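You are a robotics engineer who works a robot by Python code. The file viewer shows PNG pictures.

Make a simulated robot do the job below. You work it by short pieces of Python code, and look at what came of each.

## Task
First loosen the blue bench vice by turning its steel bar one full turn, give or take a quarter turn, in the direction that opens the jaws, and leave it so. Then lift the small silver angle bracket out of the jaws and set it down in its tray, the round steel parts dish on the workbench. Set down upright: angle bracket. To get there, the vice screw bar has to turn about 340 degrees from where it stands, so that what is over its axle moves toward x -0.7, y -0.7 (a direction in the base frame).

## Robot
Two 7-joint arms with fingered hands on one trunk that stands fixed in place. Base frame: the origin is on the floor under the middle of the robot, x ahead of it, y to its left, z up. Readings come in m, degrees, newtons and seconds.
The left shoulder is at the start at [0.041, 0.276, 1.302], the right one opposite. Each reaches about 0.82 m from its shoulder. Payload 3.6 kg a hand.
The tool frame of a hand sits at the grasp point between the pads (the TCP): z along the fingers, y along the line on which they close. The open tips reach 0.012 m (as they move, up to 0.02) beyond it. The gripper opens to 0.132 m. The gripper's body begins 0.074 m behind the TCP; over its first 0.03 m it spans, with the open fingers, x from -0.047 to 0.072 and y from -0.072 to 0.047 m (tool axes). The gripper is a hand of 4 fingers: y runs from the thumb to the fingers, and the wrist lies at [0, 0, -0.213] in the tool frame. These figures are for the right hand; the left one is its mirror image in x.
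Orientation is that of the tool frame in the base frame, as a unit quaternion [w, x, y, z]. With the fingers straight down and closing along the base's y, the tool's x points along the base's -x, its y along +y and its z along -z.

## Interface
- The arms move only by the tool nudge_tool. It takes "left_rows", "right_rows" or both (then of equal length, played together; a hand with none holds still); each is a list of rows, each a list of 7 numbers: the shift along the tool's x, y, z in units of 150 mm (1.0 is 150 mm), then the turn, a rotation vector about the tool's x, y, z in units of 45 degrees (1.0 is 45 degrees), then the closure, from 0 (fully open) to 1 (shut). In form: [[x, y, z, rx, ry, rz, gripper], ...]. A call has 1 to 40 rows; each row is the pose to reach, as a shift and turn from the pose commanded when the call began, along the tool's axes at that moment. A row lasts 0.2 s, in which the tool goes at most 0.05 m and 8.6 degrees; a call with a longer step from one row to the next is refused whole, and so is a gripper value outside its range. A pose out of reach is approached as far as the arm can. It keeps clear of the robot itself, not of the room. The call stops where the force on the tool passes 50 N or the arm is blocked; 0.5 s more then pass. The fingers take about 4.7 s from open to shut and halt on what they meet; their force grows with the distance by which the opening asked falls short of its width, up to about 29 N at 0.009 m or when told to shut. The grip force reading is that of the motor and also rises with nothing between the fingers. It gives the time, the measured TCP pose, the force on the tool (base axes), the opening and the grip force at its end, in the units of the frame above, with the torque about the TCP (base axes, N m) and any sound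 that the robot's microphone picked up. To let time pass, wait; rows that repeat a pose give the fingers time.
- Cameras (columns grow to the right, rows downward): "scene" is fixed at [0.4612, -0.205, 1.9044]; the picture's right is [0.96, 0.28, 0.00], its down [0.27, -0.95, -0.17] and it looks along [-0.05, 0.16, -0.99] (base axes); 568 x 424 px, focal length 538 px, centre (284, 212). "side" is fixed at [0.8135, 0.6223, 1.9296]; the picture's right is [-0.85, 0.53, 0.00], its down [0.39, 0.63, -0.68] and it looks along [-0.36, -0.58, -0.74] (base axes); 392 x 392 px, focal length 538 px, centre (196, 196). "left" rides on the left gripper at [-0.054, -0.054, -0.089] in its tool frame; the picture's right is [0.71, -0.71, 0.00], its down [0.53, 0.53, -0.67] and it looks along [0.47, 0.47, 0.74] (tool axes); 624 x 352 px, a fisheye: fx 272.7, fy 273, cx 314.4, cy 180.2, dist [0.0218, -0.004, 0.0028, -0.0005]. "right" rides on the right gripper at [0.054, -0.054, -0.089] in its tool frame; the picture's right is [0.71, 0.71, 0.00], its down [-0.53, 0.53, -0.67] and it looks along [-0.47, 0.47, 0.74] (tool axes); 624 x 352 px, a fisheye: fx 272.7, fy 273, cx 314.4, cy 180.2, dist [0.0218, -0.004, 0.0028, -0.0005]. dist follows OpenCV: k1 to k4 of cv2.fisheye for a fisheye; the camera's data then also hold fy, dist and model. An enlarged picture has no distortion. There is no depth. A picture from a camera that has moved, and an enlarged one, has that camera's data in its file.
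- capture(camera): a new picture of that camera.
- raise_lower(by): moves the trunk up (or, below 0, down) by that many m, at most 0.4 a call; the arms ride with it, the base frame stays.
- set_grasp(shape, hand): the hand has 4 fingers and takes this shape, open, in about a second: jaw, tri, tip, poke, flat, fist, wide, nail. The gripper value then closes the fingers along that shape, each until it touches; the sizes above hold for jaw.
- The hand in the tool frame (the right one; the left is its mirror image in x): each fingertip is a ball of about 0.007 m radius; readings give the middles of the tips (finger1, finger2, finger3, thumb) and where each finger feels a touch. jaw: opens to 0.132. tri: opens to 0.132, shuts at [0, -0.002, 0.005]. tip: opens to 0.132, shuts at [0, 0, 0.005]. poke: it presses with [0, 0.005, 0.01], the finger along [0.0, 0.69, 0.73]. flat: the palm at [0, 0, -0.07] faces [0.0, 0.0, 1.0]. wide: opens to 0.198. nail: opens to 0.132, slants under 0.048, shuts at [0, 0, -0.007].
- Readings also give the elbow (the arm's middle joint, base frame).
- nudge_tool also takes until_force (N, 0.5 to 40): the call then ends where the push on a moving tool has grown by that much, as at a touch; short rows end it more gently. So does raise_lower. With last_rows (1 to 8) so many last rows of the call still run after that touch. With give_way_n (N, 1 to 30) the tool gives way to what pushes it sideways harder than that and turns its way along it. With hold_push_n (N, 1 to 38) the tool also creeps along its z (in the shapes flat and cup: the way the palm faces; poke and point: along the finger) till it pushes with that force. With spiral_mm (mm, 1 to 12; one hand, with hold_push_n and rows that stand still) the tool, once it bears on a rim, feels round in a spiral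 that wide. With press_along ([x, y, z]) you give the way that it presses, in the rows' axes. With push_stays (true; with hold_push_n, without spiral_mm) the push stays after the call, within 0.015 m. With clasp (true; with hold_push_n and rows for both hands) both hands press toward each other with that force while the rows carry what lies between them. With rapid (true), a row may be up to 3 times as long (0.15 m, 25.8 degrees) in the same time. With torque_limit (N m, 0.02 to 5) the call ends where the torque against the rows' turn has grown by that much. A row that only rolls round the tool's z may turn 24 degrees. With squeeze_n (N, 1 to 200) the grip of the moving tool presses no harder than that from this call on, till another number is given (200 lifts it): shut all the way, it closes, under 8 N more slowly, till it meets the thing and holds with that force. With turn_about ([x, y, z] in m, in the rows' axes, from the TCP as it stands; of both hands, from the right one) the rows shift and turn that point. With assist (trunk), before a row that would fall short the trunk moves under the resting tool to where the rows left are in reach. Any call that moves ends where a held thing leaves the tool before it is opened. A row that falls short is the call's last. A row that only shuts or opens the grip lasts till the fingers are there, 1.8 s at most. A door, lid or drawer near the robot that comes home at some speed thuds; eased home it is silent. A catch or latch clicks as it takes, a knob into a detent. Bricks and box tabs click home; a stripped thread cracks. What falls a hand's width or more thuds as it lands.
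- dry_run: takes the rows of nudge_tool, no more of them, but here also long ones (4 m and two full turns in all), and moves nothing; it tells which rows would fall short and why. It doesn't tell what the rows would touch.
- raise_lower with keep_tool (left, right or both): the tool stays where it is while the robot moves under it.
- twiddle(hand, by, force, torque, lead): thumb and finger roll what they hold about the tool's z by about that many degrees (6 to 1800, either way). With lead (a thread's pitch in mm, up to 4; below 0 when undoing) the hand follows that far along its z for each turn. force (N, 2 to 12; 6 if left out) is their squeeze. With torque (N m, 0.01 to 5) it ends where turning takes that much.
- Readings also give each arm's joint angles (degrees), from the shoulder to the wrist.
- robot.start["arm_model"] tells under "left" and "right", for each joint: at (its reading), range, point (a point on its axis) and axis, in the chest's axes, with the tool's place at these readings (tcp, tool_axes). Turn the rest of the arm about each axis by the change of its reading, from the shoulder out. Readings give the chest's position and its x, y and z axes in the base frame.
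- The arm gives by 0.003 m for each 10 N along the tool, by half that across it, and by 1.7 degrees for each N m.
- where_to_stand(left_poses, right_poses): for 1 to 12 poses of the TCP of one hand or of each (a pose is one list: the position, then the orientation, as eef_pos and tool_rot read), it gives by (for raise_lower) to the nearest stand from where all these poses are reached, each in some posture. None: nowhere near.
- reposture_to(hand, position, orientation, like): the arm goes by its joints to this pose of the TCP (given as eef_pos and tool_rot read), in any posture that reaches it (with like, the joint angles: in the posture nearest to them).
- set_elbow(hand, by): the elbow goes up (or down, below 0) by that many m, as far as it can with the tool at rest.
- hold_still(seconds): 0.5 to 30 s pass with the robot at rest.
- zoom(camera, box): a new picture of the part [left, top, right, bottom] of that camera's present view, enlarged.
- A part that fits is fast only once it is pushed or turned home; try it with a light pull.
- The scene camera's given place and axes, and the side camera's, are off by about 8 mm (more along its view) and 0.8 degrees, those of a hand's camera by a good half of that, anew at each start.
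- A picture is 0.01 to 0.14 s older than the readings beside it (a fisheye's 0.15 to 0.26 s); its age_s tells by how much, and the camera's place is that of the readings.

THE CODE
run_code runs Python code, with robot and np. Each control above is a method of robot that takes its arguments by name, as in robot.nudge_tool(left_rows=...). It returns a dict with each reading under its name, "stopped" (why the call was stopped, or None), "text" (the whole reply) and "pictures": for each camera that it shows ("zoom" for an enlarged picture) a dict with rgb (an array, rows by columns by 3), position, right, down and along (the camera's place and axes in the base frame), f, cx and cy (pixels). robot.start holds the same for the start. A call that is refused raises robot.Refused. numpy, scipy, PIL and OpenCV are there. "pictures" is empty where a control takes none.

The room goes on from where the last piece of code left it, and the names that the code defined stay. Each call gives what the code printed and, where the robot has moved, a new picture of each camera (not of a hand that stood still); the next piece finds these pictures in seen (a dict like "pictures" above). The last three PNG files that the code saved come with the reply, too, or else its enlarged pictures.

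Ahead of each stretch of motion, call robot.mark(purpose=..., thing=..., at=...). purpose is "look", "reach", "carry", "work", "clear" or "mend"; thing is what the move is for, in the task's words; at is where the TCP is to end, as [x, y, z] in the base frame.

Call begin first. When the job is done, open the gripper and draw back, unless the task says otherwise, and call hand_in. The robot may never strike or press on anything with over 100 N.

Request:
begin()

```text
The code runs in /workdir/runs/start0.
clock: 0.0
left_eef_pos: [0.3409, 0.0962, 1.2312]
left_tool_rot: [-0.001, -0.001, 1.0, 0.0]
left_wrist_force: [-0.3, 0.1, 0.2]
left_ft_torque: [0.04, 0.01, -0.01]
left_grip_width: 0.132
left_finger_force: 0.0
left_shape: jaw
left_fingertips: [[-0.0728, 0.0001, 0.0047], [0.0, 0.073, 0.0052], [0.0732, -0.0003, 0.0048], [0.0001, -0.0732, 0.0054]]
left_joint angles: [98.7, 45.7, -61.9, 113.6, -69.1, 98.5, 1.8]
left_elbow: [0.3215, 0.3801, 1.3924]
right_eef_pos: [0.3182, -0.155, 1.1914]
right_tool_rot: [-0.001, -0.001, 1.0, 0.0]
right_wrist_force: [-0.6, 0.3, -1.1]
right_ft_torque: [-0.01, -0.02, 0.0]
right_grip_width: 0.1316
right_finger_force: 0.0
right_shape: jaw
right_fingertips: [[0.0721, 0.0, 0.0049], [0.0001, 0.0724, 0.0054], [-0.0725, 0.0003, 0.005], [0.0008, -0.0722, 0.0052]]
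right_joint angles: [86.1, 54.2, -55.0, 127.0, 107.2, -100.4, 3.1]
right_elbow: [0.3045, -0.4371, 1.3467]
trunk travel left (down, up): [-0.556, 0.12]
chest position: [0.0018, 0.0008, 1.2782]
chest axes: [[1.0, 0.0004, -0.0046], [-0.0004, 1.0, 0.0], [0.0046, 0.0, 1.0]]
at 0 s; pictures: scene, right, left, side
```

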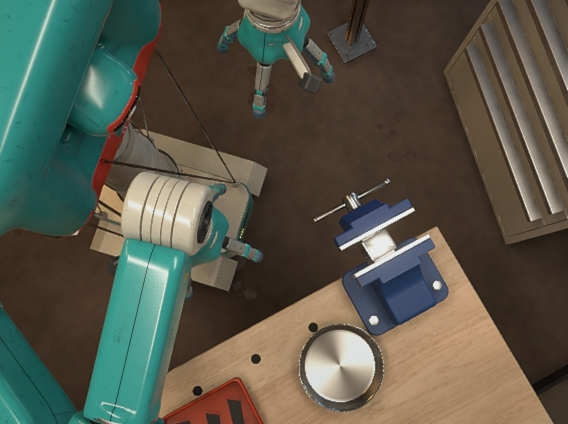

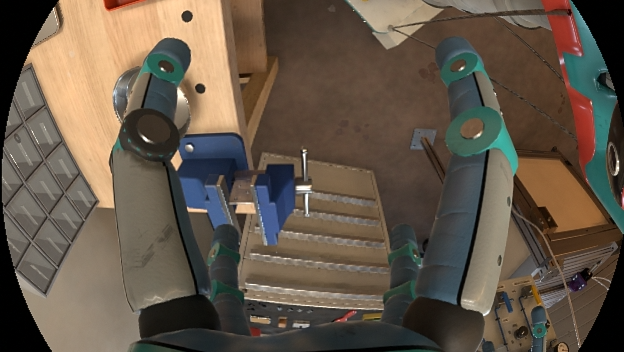

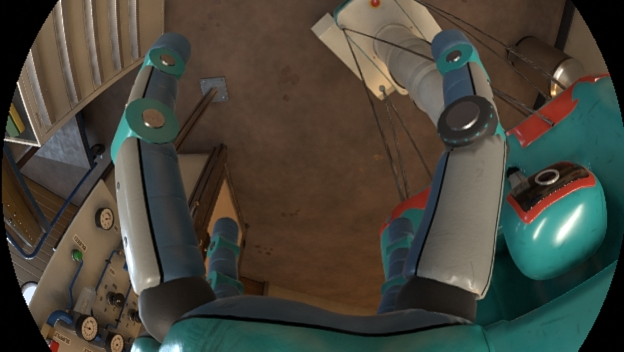

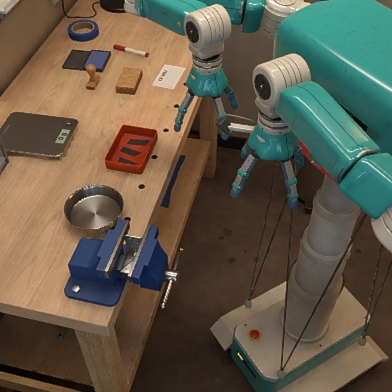

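```python
import pickle, json
from PIL import Image
print(robot.start.keys())
print(robot.start['arm_model'])
for k,v in robot.start['pictures'].items():
    print(k,{a:b for a,b in v.items() if a!='rgb'})
Z={}
Z['s1']=robot.zoom(camera='scene',box=[300,160,460,320])['pictures']['zoom']
Z['d1']=robot.zoom(camera='side',box=[80,200,200,320])['pictures']['zoom']
Z['r1']=robot.zoom(camera='right',box=[190,120,330,260])['pictures']['zoom']
for k,v in Z.items():
    print(k,v['rgb'].shape,{a:b for a,b in v.items() if a!='rgb'})
```

```text
dict_keys(['stopped', 'text', 'clock', 'left_eef_pos', 'left_tool_rot', 'left_wrist_force', 'left_ft_torque', 'left_grip_width', 'left_finger_force', 'left_shape', 'left_fingertips', 'left_joint angles', 'left_elbow', 'right_eef_pos', 'right_tool_rot', 'right_wrist_force', 'right_ft_torque', 'right_grip_width', 'right_finger_force', 'right_shape', 'right_fingertips', 'right_joint angles', 'right_elbow', 'trunk travel left (down, up)', 'chest position', 'chest axes', 'pictures', 'arm_model'])
{'left': {'at': [98.67, 45.74, -61.85, 113.6, -69.09, 98.45, 1.8], 'range': [[-66.0, 170.0], [-23.0, 147.0], [-147.0, 147.0], [2.0, 144.0], [-164.0, 164.0], [-115.0, 115.0], [-172.0, 172.0]], 'point': [[0.0189, 0.2146, 0.0015], [0.0387, 0.2758, 0.0236], [0.12, 0.3149, 0.0487], [0.3197, 0.3799, 0.1155], [0.344, 0.2895, 0.1394], [0.3379, 0.0959, 0.1682], [0.3382, 0.0959, 0.1132]], 'axis': [[0.0003, -0.9553, -0.2955], [-0.1515, -0.2921, 0.9443], [-0.8681, -0.4175, -0.2685], [0.3566, -0.1483, -0.9224], [0.031, 0.9887, -0.147], [0.9995, -0.0307, 0.0044], [-0.0044, 0.0002, 1.0]], 'slides': [False, False, False, False, False, False, False], 'tcp': [0.3389, 0.0958, -0.0447], 'tool_axes': [[-1.0, -0.0007, -0.0044], [-0.0007, 1.0, -0.0002], [0.0044, -0.0002, -1.0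]]}, 'right': {'at': [86.13, 54.21, -55.04, 127.0, 107.2, -100.37, 3.12], 'range': [[-66.0, 170.0], [-23.0, 147.0], [-147.0, 147.0], [2.0, 144.0], [-164.0, 164.0], [-115.0, 115.0], [-172.0, 172.0]], 'point': [[0.0189, -0.2146, 0.0015], [0.0389, -0.2771, 0.0194], [0.1135, -0.3324, 0.0313], [0.3029, -0.4386, 0.0685], [0.3257, -0.3481, 0.0937], [0.3148, -0.1558, 0.129], [0.315, -0.1558, 0.074]], 'axis': [[-0.0003, -0.9553, 0.2955], [-0.0666, -0.2949, -0.9532], [0.7965, -0.5911, 0.1272], [-0.2898, -0.1885, 0.9383], [-0.0555, 0.9821, 0.1802], [0.9984, 0.0556, 0.0043], [0.0043, 0.0004, -1.0]], 'slides': [False, False, False, False, False, False, False], 'tcp': [0.3157, -0.1557, -0.0839], 'tool_axes': [[-1.0, -0.0012, -0.0043], [-0.0012, 1.0, 0.0004], [0.0043, 0.0004, -1.0]]}}
scene {'position': array([ 0.4612, -0.205 ,  1.9044]), 'right': array([0.9605, 0.2784, 0.    ]), 'down': array([ 0.2744, -0.9468, -0.168 ]), 'along': array([-0.0468,  0.1613, -0.9858]), 'f': 537.5, 'cx': 284.0, 'cy': 212.0, 'age_s': 0.025}
right {'position': array([ 0.2648, -0.2097,  1.281 ]), 'right': array([-0.7089,  0.7053,  0.0017]), 'down': array([0.5247, 0.5258, 0.6695]), 'along': array([ 0.4713,  0.4755, -0.7428]), 'f': 272.7, 'cx': 314.4, 'cy': 180.2, 'fy': 273.0, 'dist': array([ 0.0218, -0.004 ,  0.0028, -0.0005]), 'model': 'fisheye', 'age_s': 0.214}
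left {'position': array([0.3939, 0.0414, 1.3202]), 'right': array([-0.7057, -0.7085,  0.0008]), 'down': array([-0.5265,  0.5252,  0.6686]), 'along': array([-0.4741,  0.4714, -0.7436]), 'f': 272.7, 'cx': 314.4, 'cy': 180.2, 'fy': 273.0, 'dist': array([ 0.0218, -0.004 ,  0.0028, -0.0005]), 'model': 'fisheye', 'age_s': 0.177}
side {'position': array([0.8135, 0.6223, 1.9296]), 'right': array([-0.8507,  0.5256,  0.    ]), 'down': array([ 0.3872,  0.6267, -0.6763]), 'along': array([-0.3555, -0.5753, -0.7367]), 'f': 538.5, 'cx': 196.0, 'cy': 196.0, 'age_s': 0.042}
s1 (424, 568, 3) {'position': array([ 0.4612, -0.205 ,  1.9044]), 'right': array([0.9605, 0.2784, 0.    ]), 'down': array([ 0.2744, -0.9468, -0.168 ]), 'along': array([-0.0468,  0.1613, -0.9858]), 'f': 1424.3, 'cx': 29.6, 'cy': 137.8, 'age_s': 0.025}
d1 (392, 392, 3) {'position': array([0.8135, 0.6223, 1.9296]), 'right': array([-0.8507,  0.5256,  0.    ]), 'down': array([ 0.3872,  0.6267, -0.6763]), 'along': array([-0.3555, -0.5753, -0.7367]), 'f': 1759.1, 'cx': 378.9, 'cy': -13.1, 'age_s': 0.042}
r1 (624, 624, 3) {'position': array([ 0.2648, -0.2097,  1.281 ]), 'right': array([-0.7089,  0.7053,  0.0017]), 'down': array([0.5247, 0.5258, 0.6695]), 'along': array([ 0.4713,  0.4755, -0.7428]), 'f': 1109.8, 'cx': 558.4, 'cy': 266.3, 'age_s': 0.214}
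at 0 s; pictures: 002_zoom.png, 003_zoom.png, 004_zoom.png
```

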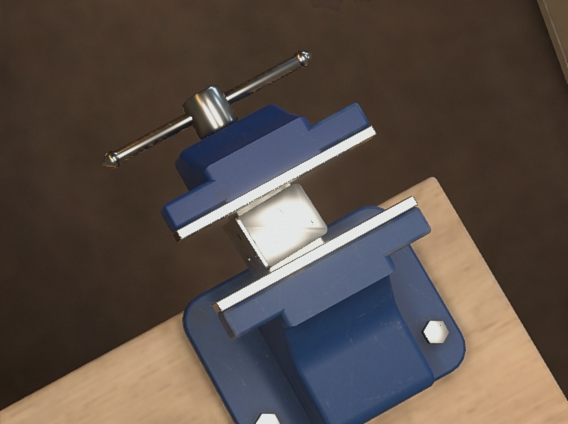

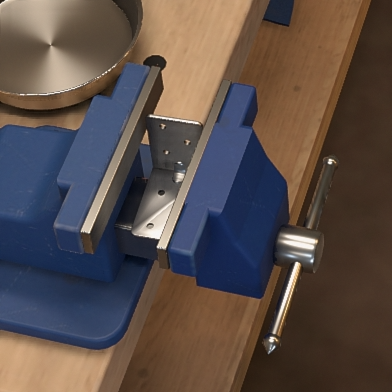

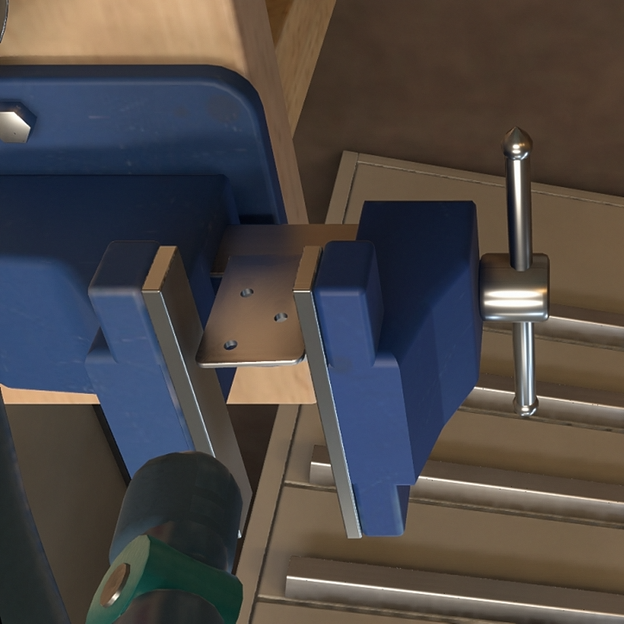

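```python
import cv2
from scipy.spatial.transform import Rotation as Rot
def ray(c,u,v):
    if c.get('model')=='fisheye':
        K=np.array([[c['f'],0,c['cx']],[0,c['fy'],c['cy']],[0,0,1]])
        x,y=cv2.fisheye.undistortPoints(np.array([[[u,v]]],float),K,np.array(c['dist']))[0,0]
    else:
        x=(u-c['cx'])/c['f'];y=(v-c['cy'])/c['f']
    d=c['right']*x+c['down']*y+c['along']
    return np.array(c['position']),d/np.linalg.norm(d)
def proj(c,p):
    q=np.array(p)-c['position'];x,y,z=q@c['right'],q@c['down'],q@c['along']
    if c.get('model')=='fisheye':
        K=np.array([[c['f'],0,c['cx']],[0,c['fy'],c['cy']],[0,0,1]])
        return cv2.fisheye.distortPoints(np.array([[[x/z,y/z]]]),K,np.array(c['dist']))[0,0]
    return np.array([c['cx']+c['f']*x/z,c['cy']+c['f']*y/z])
def tri(obs):
    A=np.zeros((3,3));b=np.zeros(3);R=[]
    for c,u,v in obs:
        o,d=ray(c,u,v);M=np.eye(3)-np.outer(d,d);A+=M;b+=M@o;R.append((o,M))
    p=np.linalg.solve(A,b)
    return p,[round(float(np.linalg.norm(M@(p-o))),4) for o,M in R]
def onz(c,u,v,z):
    o,d=ray(c,u,v);return o+d*(z-o[2])/d[2]
np.set_printoptions(precision=4,suppress=True,linewidth=150)
def big(c,name,s=2,box=None,grid=None):
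    im=c['rgb']
    x0=y0=0
    if box: x0,y0,x1,y1=box; im=im[y0:y1,x0:x1]
    im=cv2.resize(im,None,fx=s,fy=s,interpolation=cv2.INTER_CUBIC)
    Image.fromarray(im).save(name)
P={}
P['tipA']=[(Z['s1'],110,160),(Z['d1'],330,161),(Z['r1'],517,146)]
P['tipB']=[(Z['s1'],304,58),(Z['d1'],272,343),(Z['r1'],526,405)]
P['movjawA']=[(Z['s1'],180,239),(Z['d1'],222,80),(Z['r1'],294,292)]
P['movjawB']=[(Z['s1'],376,133),(Z['d1'],158,249),(Z['r1'],346,538)]
P['fixjawA']=[(Z['s1'],216,304),(Z['d1'],161,67),(Z['r1'],160,291)]
P['fixjawB']=[(Z['s1'],413,197),(Z['d1'],91,234)]
for k,o in P.items():
    print(k,tri(o), tri(o[:2])[0], tri([o[0],o[-1]])[0] ,tri(o[1:])[0] if len(o)>2 else '')
Z['s2']=robot.zoom(camera='scene',box=[345,215,415,280])['pictures']['zoom']
Z['d2']=robot.zoom(camera='side',box=[100,222,160,282])['pictures']['zoom']
Z['r2']=robot.zoom(camera='right',box=[220,160,275,215])['pictures']['zoom']
```

```text
tipA (array([ 0.4591, -0.0396,  0.9267]), [0.0145, 0.0122, 0.0025]) [ 0.4607 -0.0394  0.9299] [ 0.4698 -0.0357  0.9071] [ 0.4513 -0.038   0.9291]
tipB (array([0.568 , 0.0684, 0.9283]), [0.017, 0.0132, 0.0042]) [0.5699 0.068  0.9329] [0.5815 0.0747 0.911 ] [0.5584 0.0697 0.9298]
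movjawA (array([ 0.515 , -0.0882,  1.0037]), [0.0141, 0.0129, 0.0014]) [ 0.5157 -0.0882  1.0055] [ 0.5273 -0.0869  0.9898] [ 0.5065 -0.0863  1.0062]
movjawB (array([0.616 , 0.0126, 1.0062]), [0.0158, 0.0142, 0.0018]) [0.6166 0.0123 1.008 ] [0.6298 0.0153 0.9952] [0.6065 0.0143 1.0075]
fixjawA (array([ 0.5463, -0.1211,  1.0044]), [0.0153, 0.0143, 0.0012]) [ 0.5468 -0.1209  1.0062] [ 0.561  -0.1208  0.9894] [ 0.5367 -0.1186  1.0071]
fixjawB (array([ 0.648 , -0.0209,  1.0081]), [0.0159, 0.0159]) [ 0.648  -0.0209  1.0081] [ 0.648  -0.0209  1.0081]
at 0 s; pictures: 005_zoom.png, 006_zoom.png, 007_zoom.png
```

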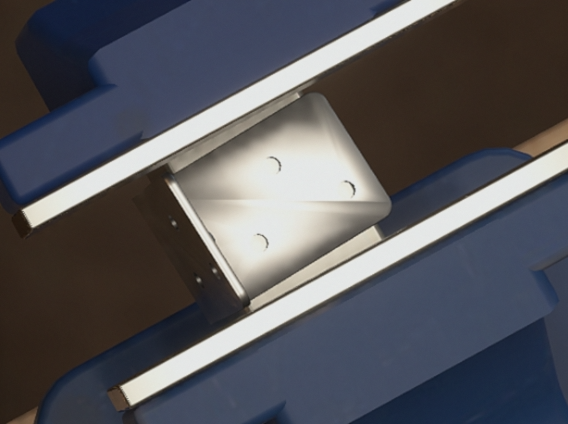

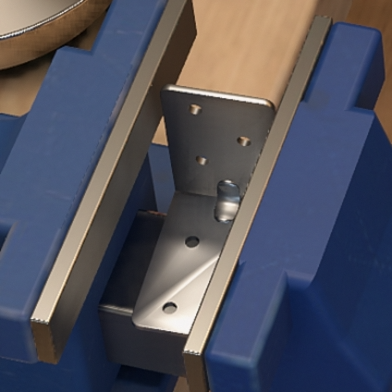

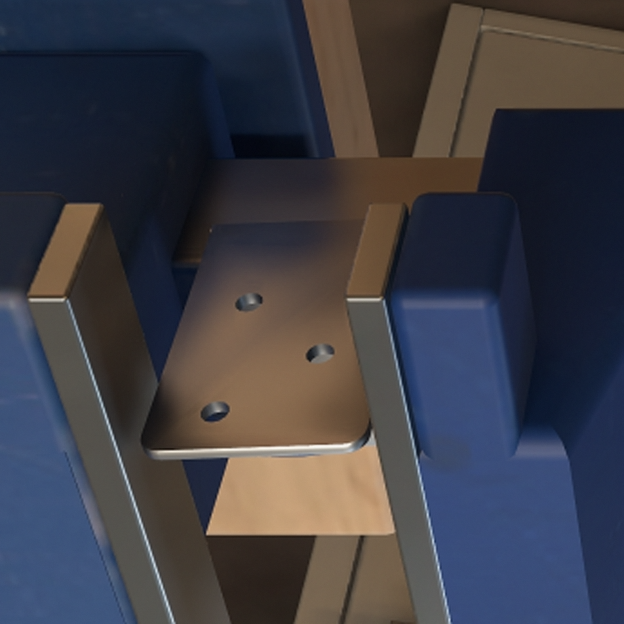

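```python
S0=robot.start
def Rq(q): return Rot.from_quat([q[1],q[2],q[3],q[0]]).as_matrix()
def qR(R):
    q=Rot.from_matrix(R).as_quat(); return [float(q[3]),float(q[0]),float(q[1]),float(q[2])]
def tips(s,h): return np.array(s[h+'_eef_pos'])+np.array(s[h+'_fingertips'])@Rq(s[h+'_tool_rot']).T
def overlay(c,pts,name,s=2,labels=None):
    im=cv2.resize(c['rgb'],None,fx=s,fy=s,interpolation=cv2.INTER_CUBIC).copy()
    for i,p in enumerate(pts):
        u=(proj(c,p))*s
        cv2.drawMarker(im,(int(round(u[0])),int(round(u[1]))),(255,255,0),cv2.MARKER_CROSS,9,1)
        cv2.putText(im,str(labels[i] if labels else i),(int(u[0])+6,int(u[1])-6),cv2.FONT_HERSHEY_SIMPLEX,0.45,(255,255,0),1)
    Image.fromarray(im).save(name)
Z['sL']=robot.zoom(camera='scene',box=[195,0,365,127])['pictures']['zoom']
Z['sR']=robot.zoom(camera='scene',box=[130,175,300,302])['pictures']['zoom']
Z['dH']=robot.zoom(camera='side',box=[165,70,315,220])['pictures']['zoom']
T=np.vstack([tips(S0,'left'),tips(S0,'right')])
print(T)
overlay(Z['sL'],T,'a.png');overlay(Z['sR'],T,'b.png');overlay(Z['dH'],T,'c.png',s=2.5)
```

```text
[[ 0.4137  0.0964  1.2264]
 [ 0.3407  0.1692  1.226 ]
 [ 0.2677  0.0958  1.2265]
 [ 0.3409  0.023   1.2258]
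 [ 0.2461 -0.1551  1.1866]
 [ 0.3179 -0.0826  1.186 ]
 [ 0.3907 -0.1546  1.1863]
 [ 0.3175 -0.2272  1.1862]]
at 0 s; pictures: a.png, b.png, c.png
```

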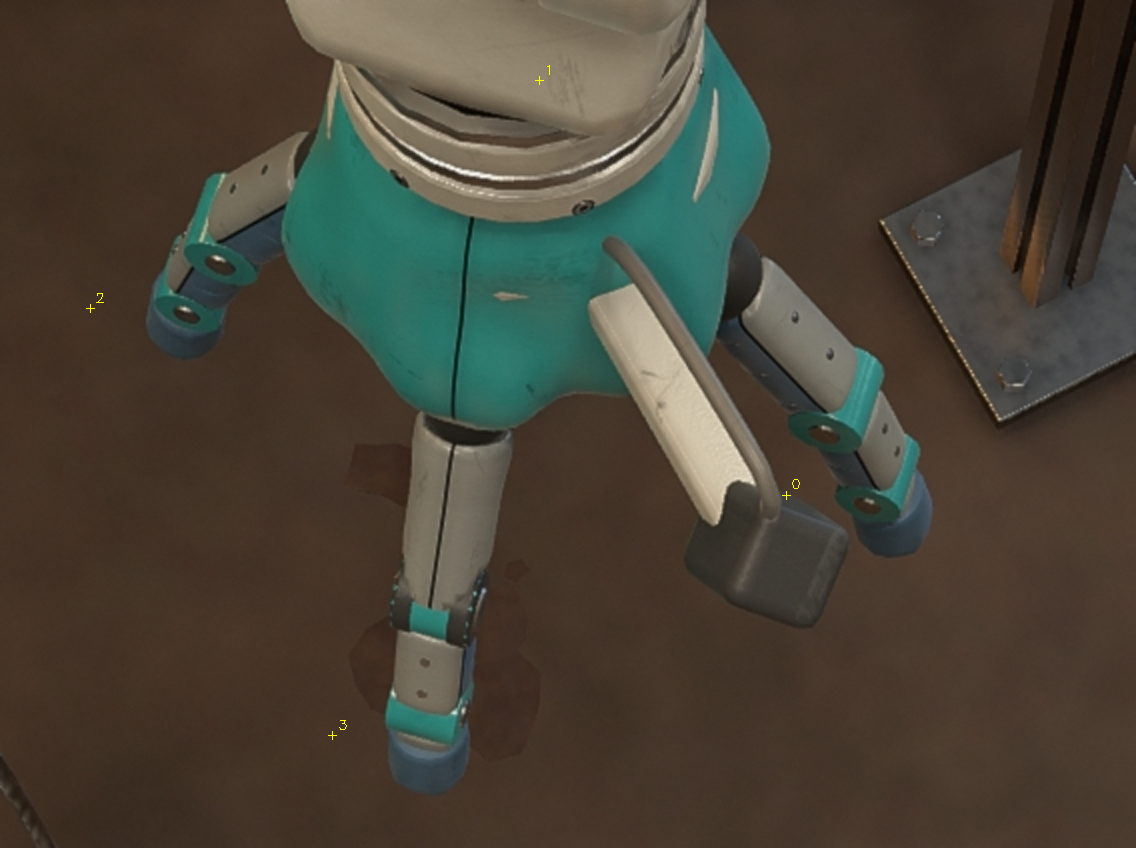

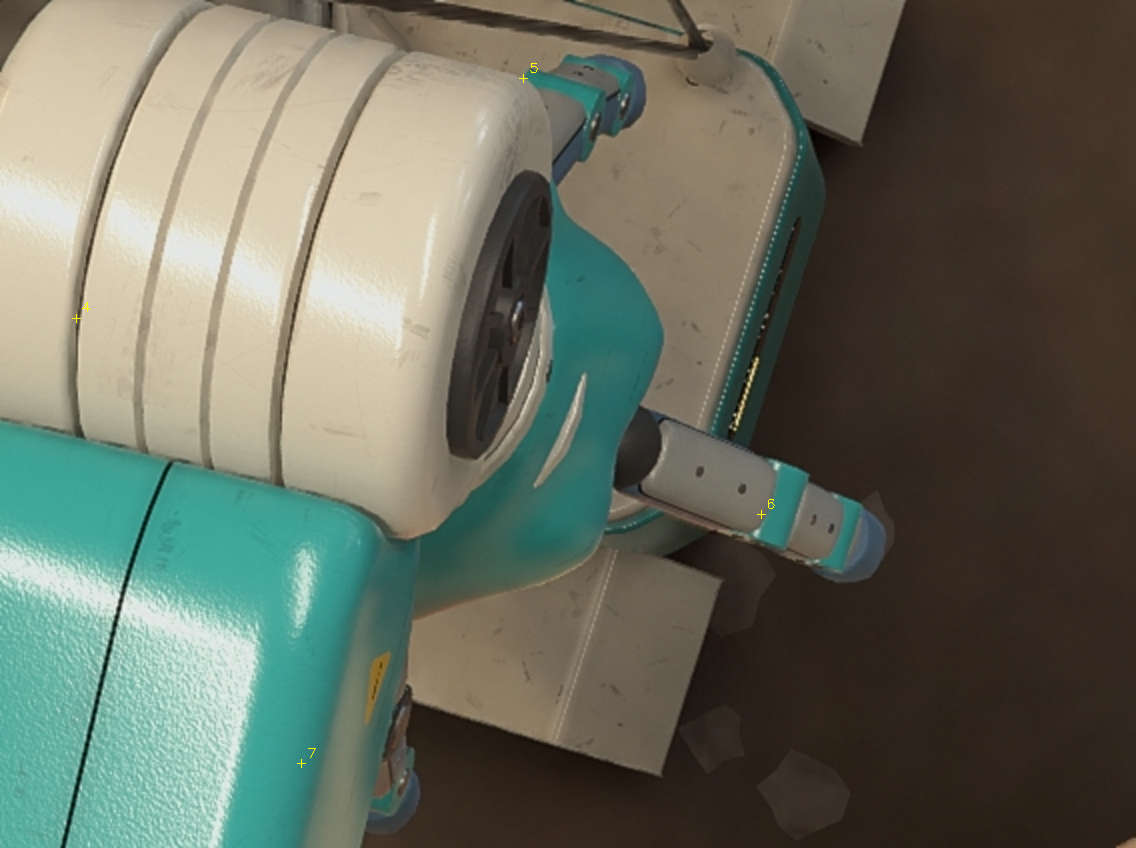

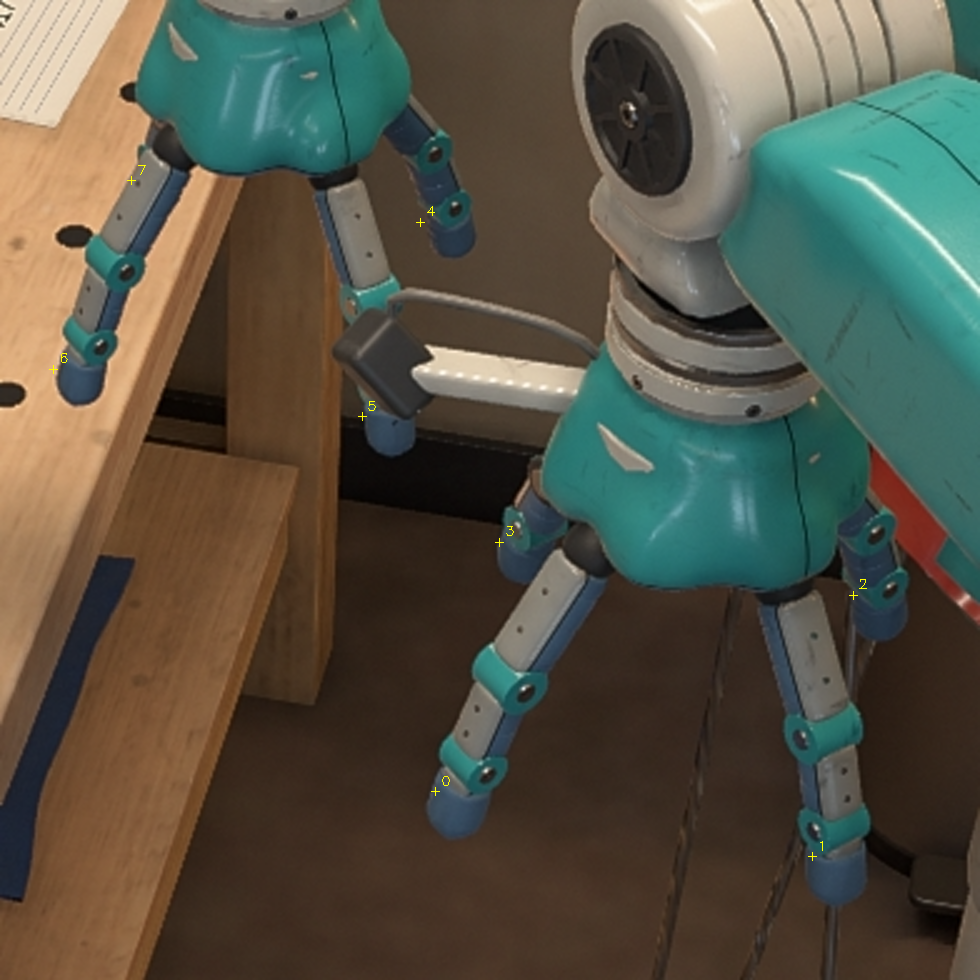

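```python
C0=S0['pictures']
overlay(C0['right'],tips(S0,'right'),'a.png',s=2.5)
overlay(C0['left'],tips(S0,'left'),'b.png',s=2.5)
big(Z['d1'],'c.png',s=3)
```

```text
at 0 s; pictures: a.png, b.png, c.png
```

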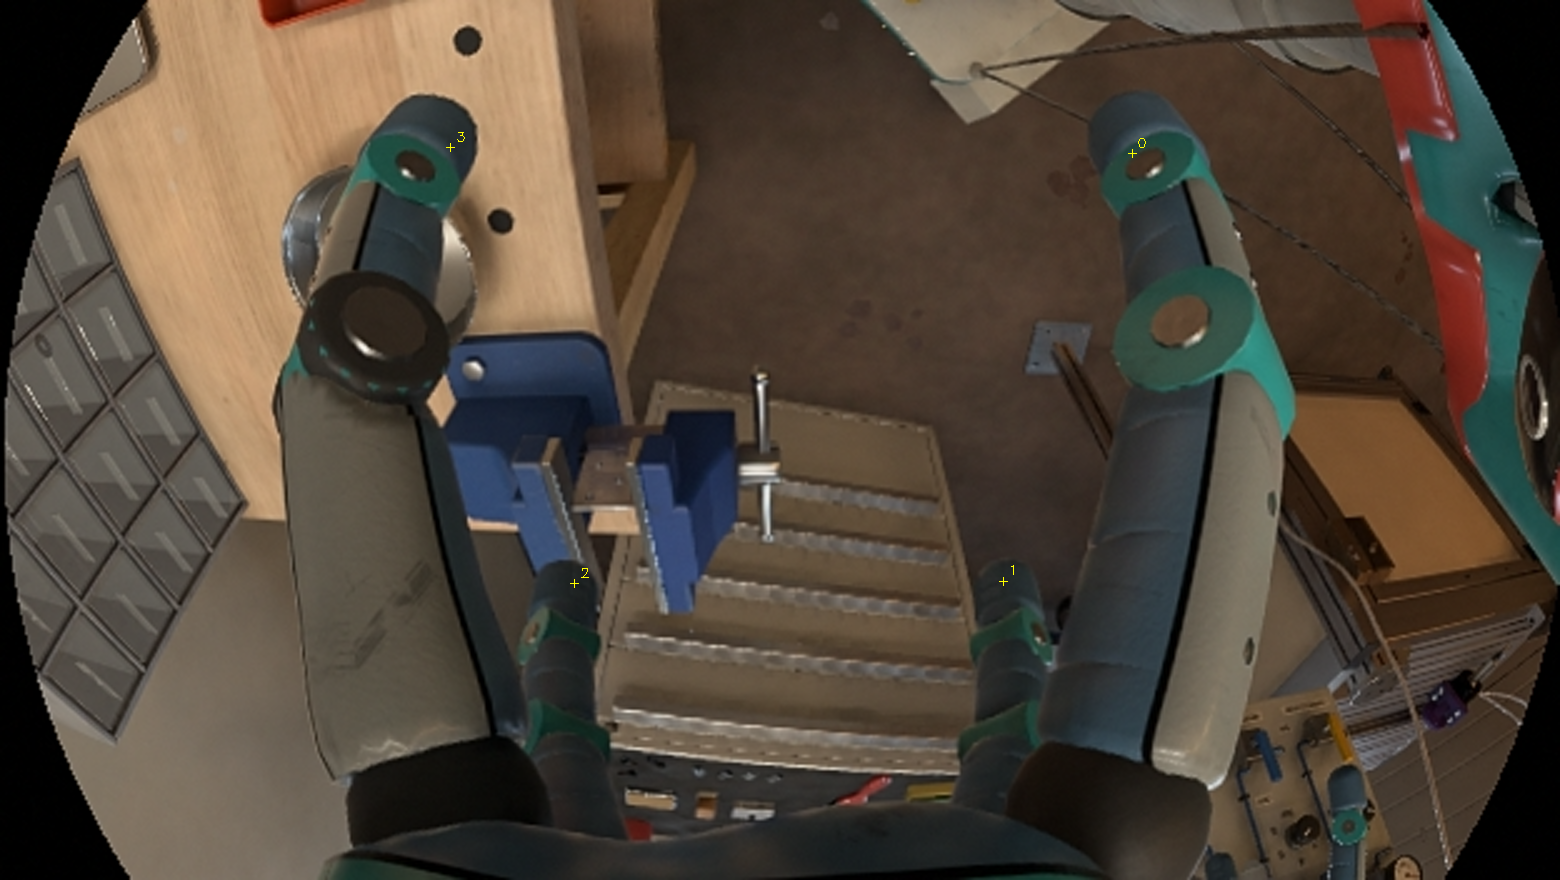

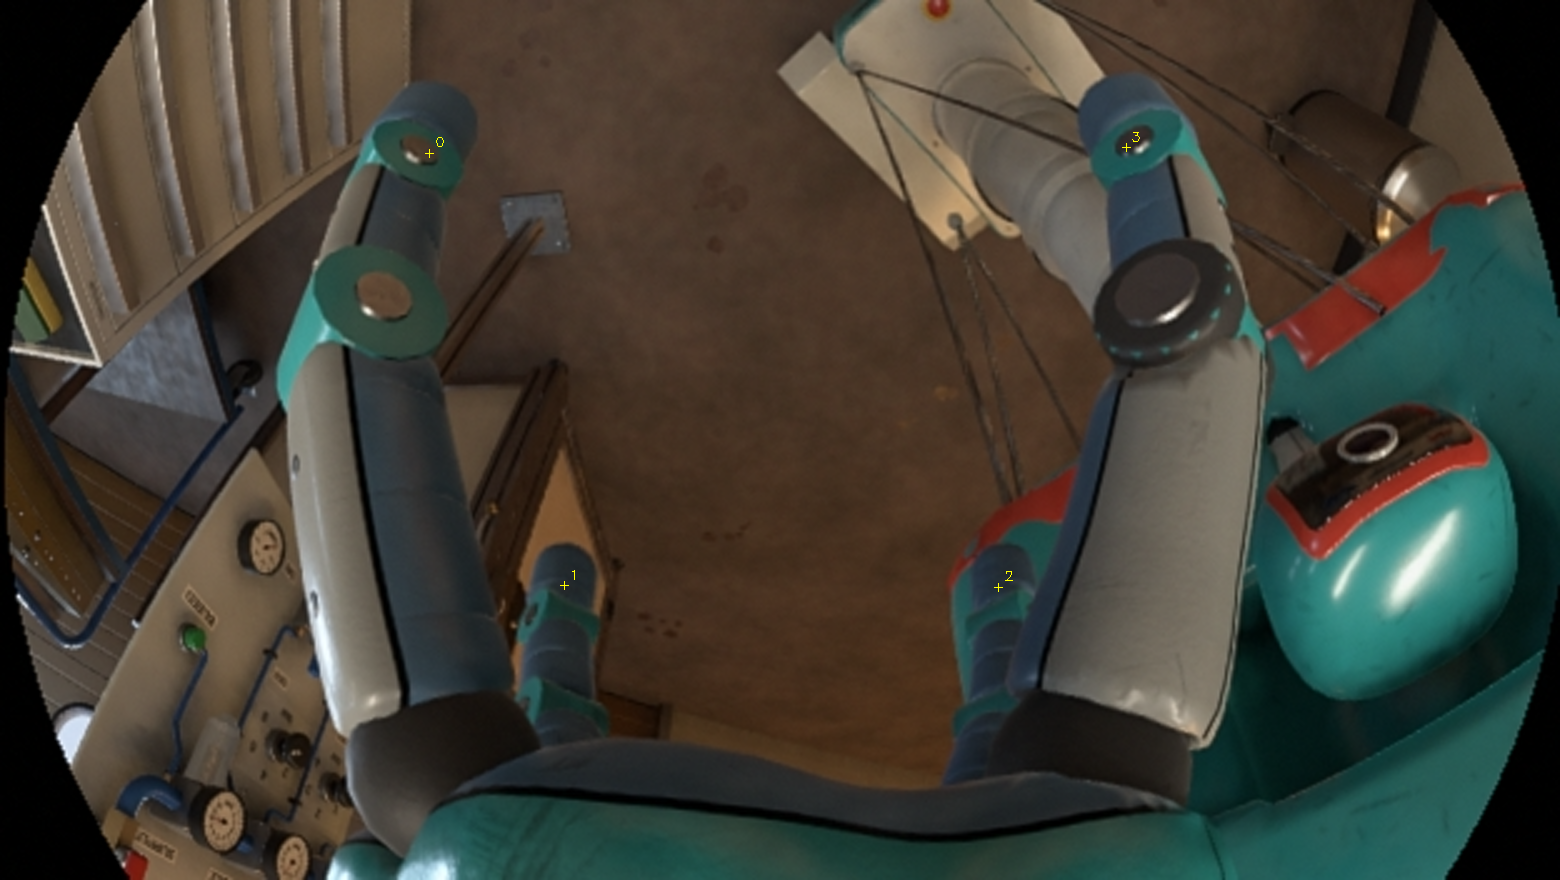

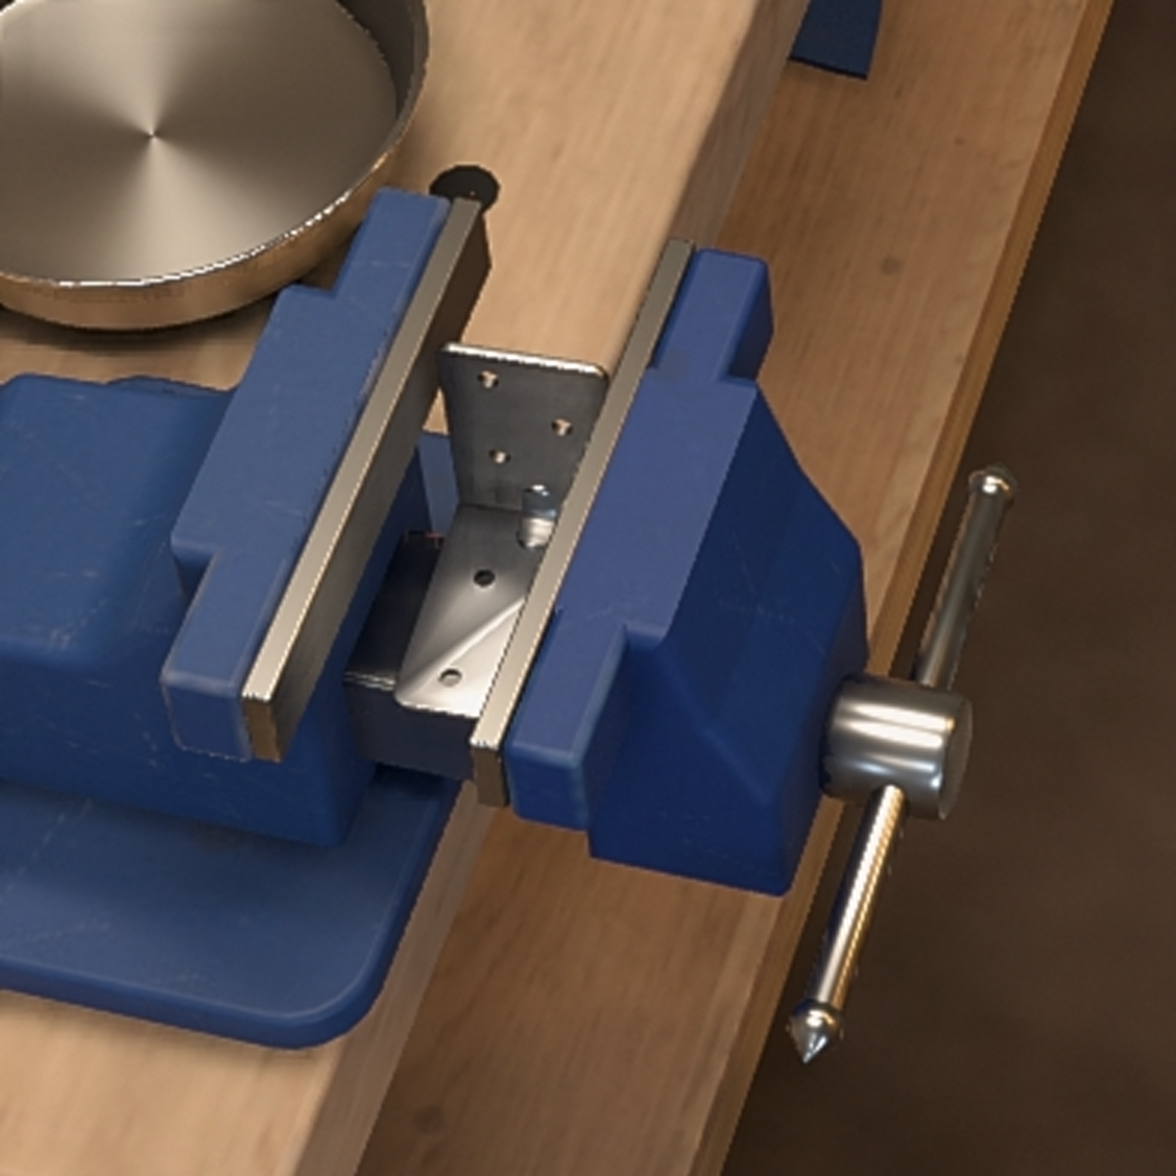

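```python
Z['s3']=robot.zoom(camera='scene',box=[180,215,460,424])['pictures']['zoom']
Z['d3']=robot.zoom(camera='side',box=[30,140,220,330])['pictures']['zoom']
Z['r3']=robot.zoom(camera='right',box=[130,0,300,170])['pictures']['zoom']
big(Z['s3'],'a.png',2);big(Z['d3'],'b.png',2.5);big(Z['r3'],'c.png',1.5)
```

```text
at 0 s; pictures: a.png, b.png, c.png
```

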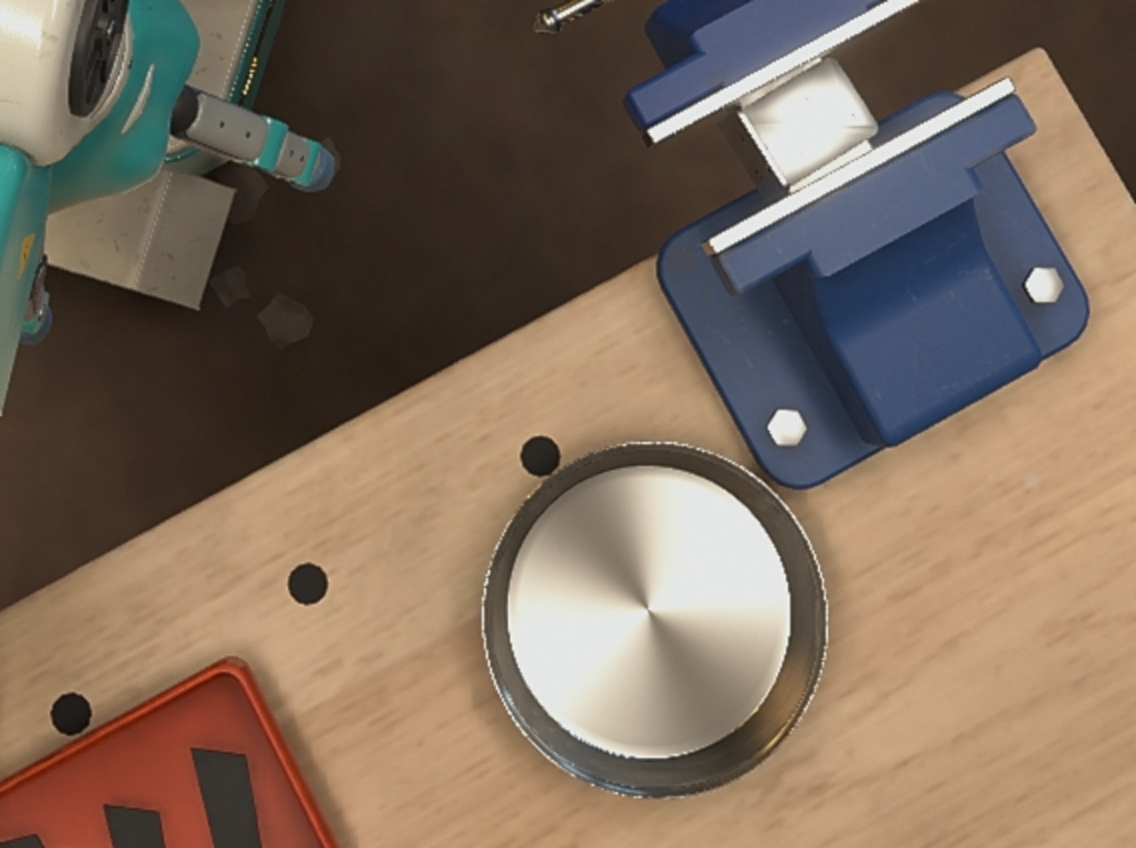

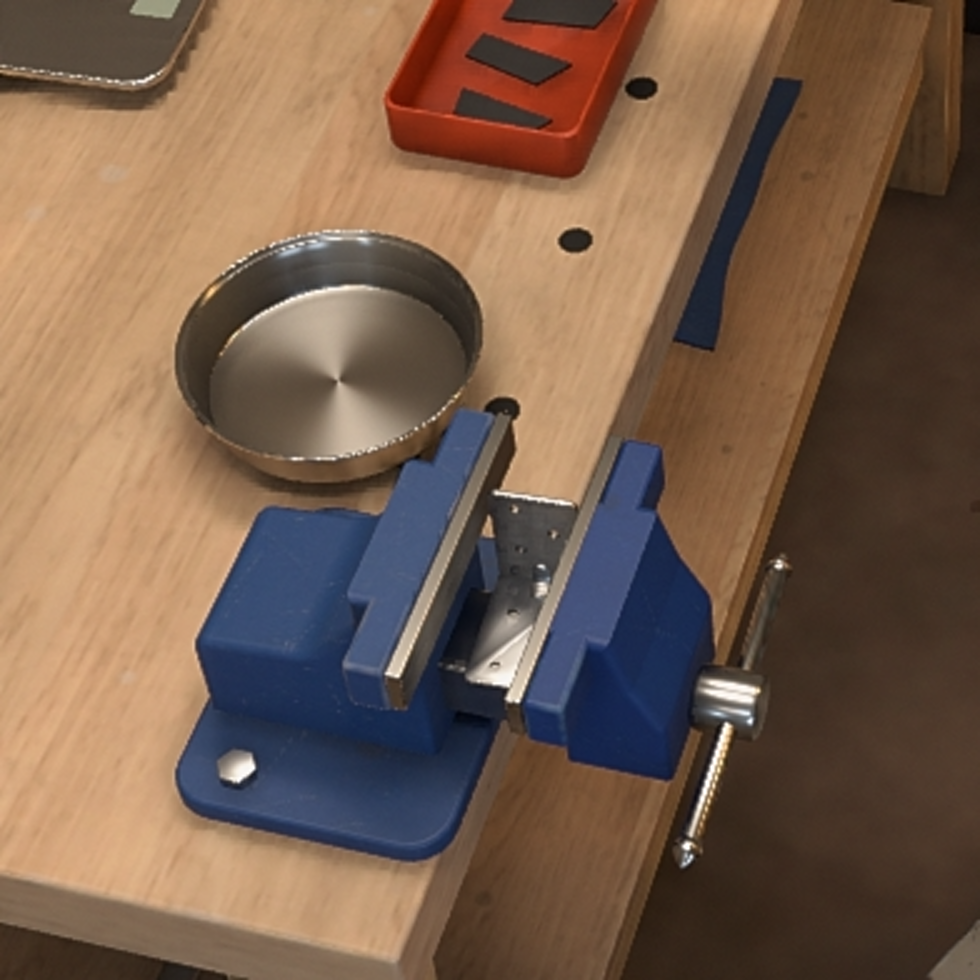

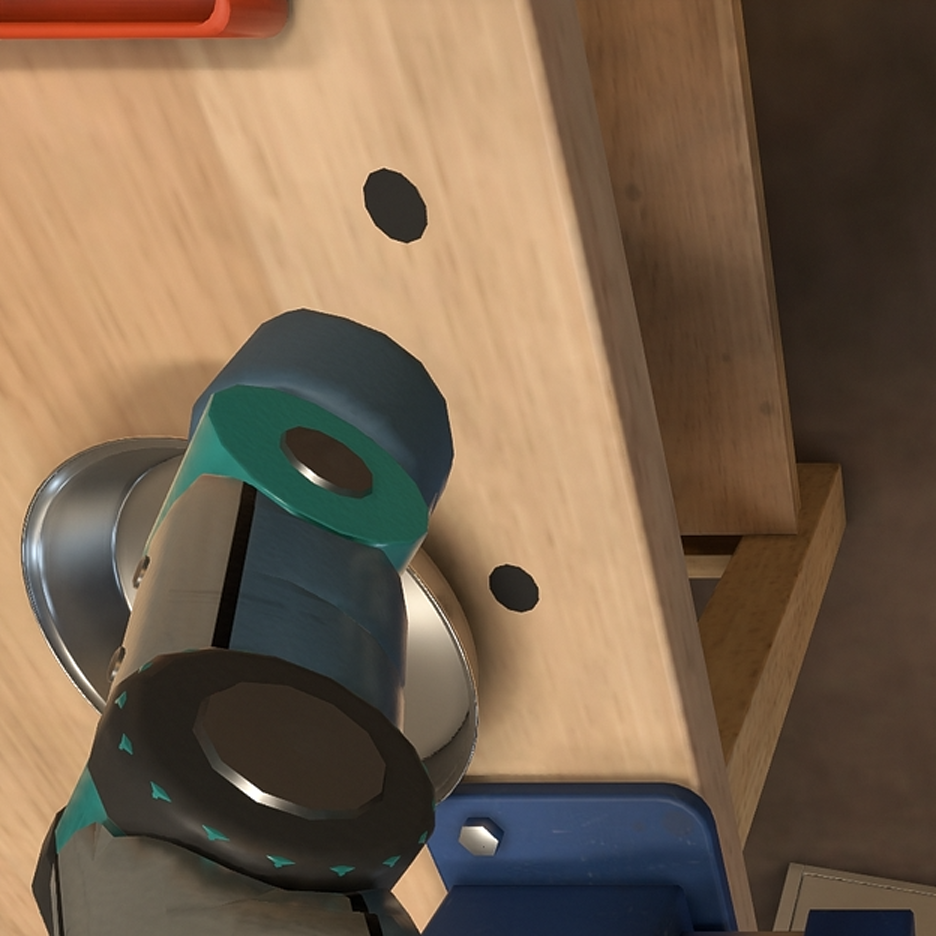

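```python
Z['s4']=robot.zoom(camera='scene',box=[150,0,430,209])['pictures']['zoom']
Z['l4']=robot.zoom(camera='left',box=[185,0,385,200])['pictures']['zoom']
Z['r4']=robot.zoom(camera='right',box=[310,0,480,170])['pictures']['zoom']
big(Z['s4'],'a.png',2);big(Z['l4'],'b.png',1.5);big(Z['r4'],'c.png',1.5)
```

```text
at 0 s; pictures: a.png, b.png, c.png
```

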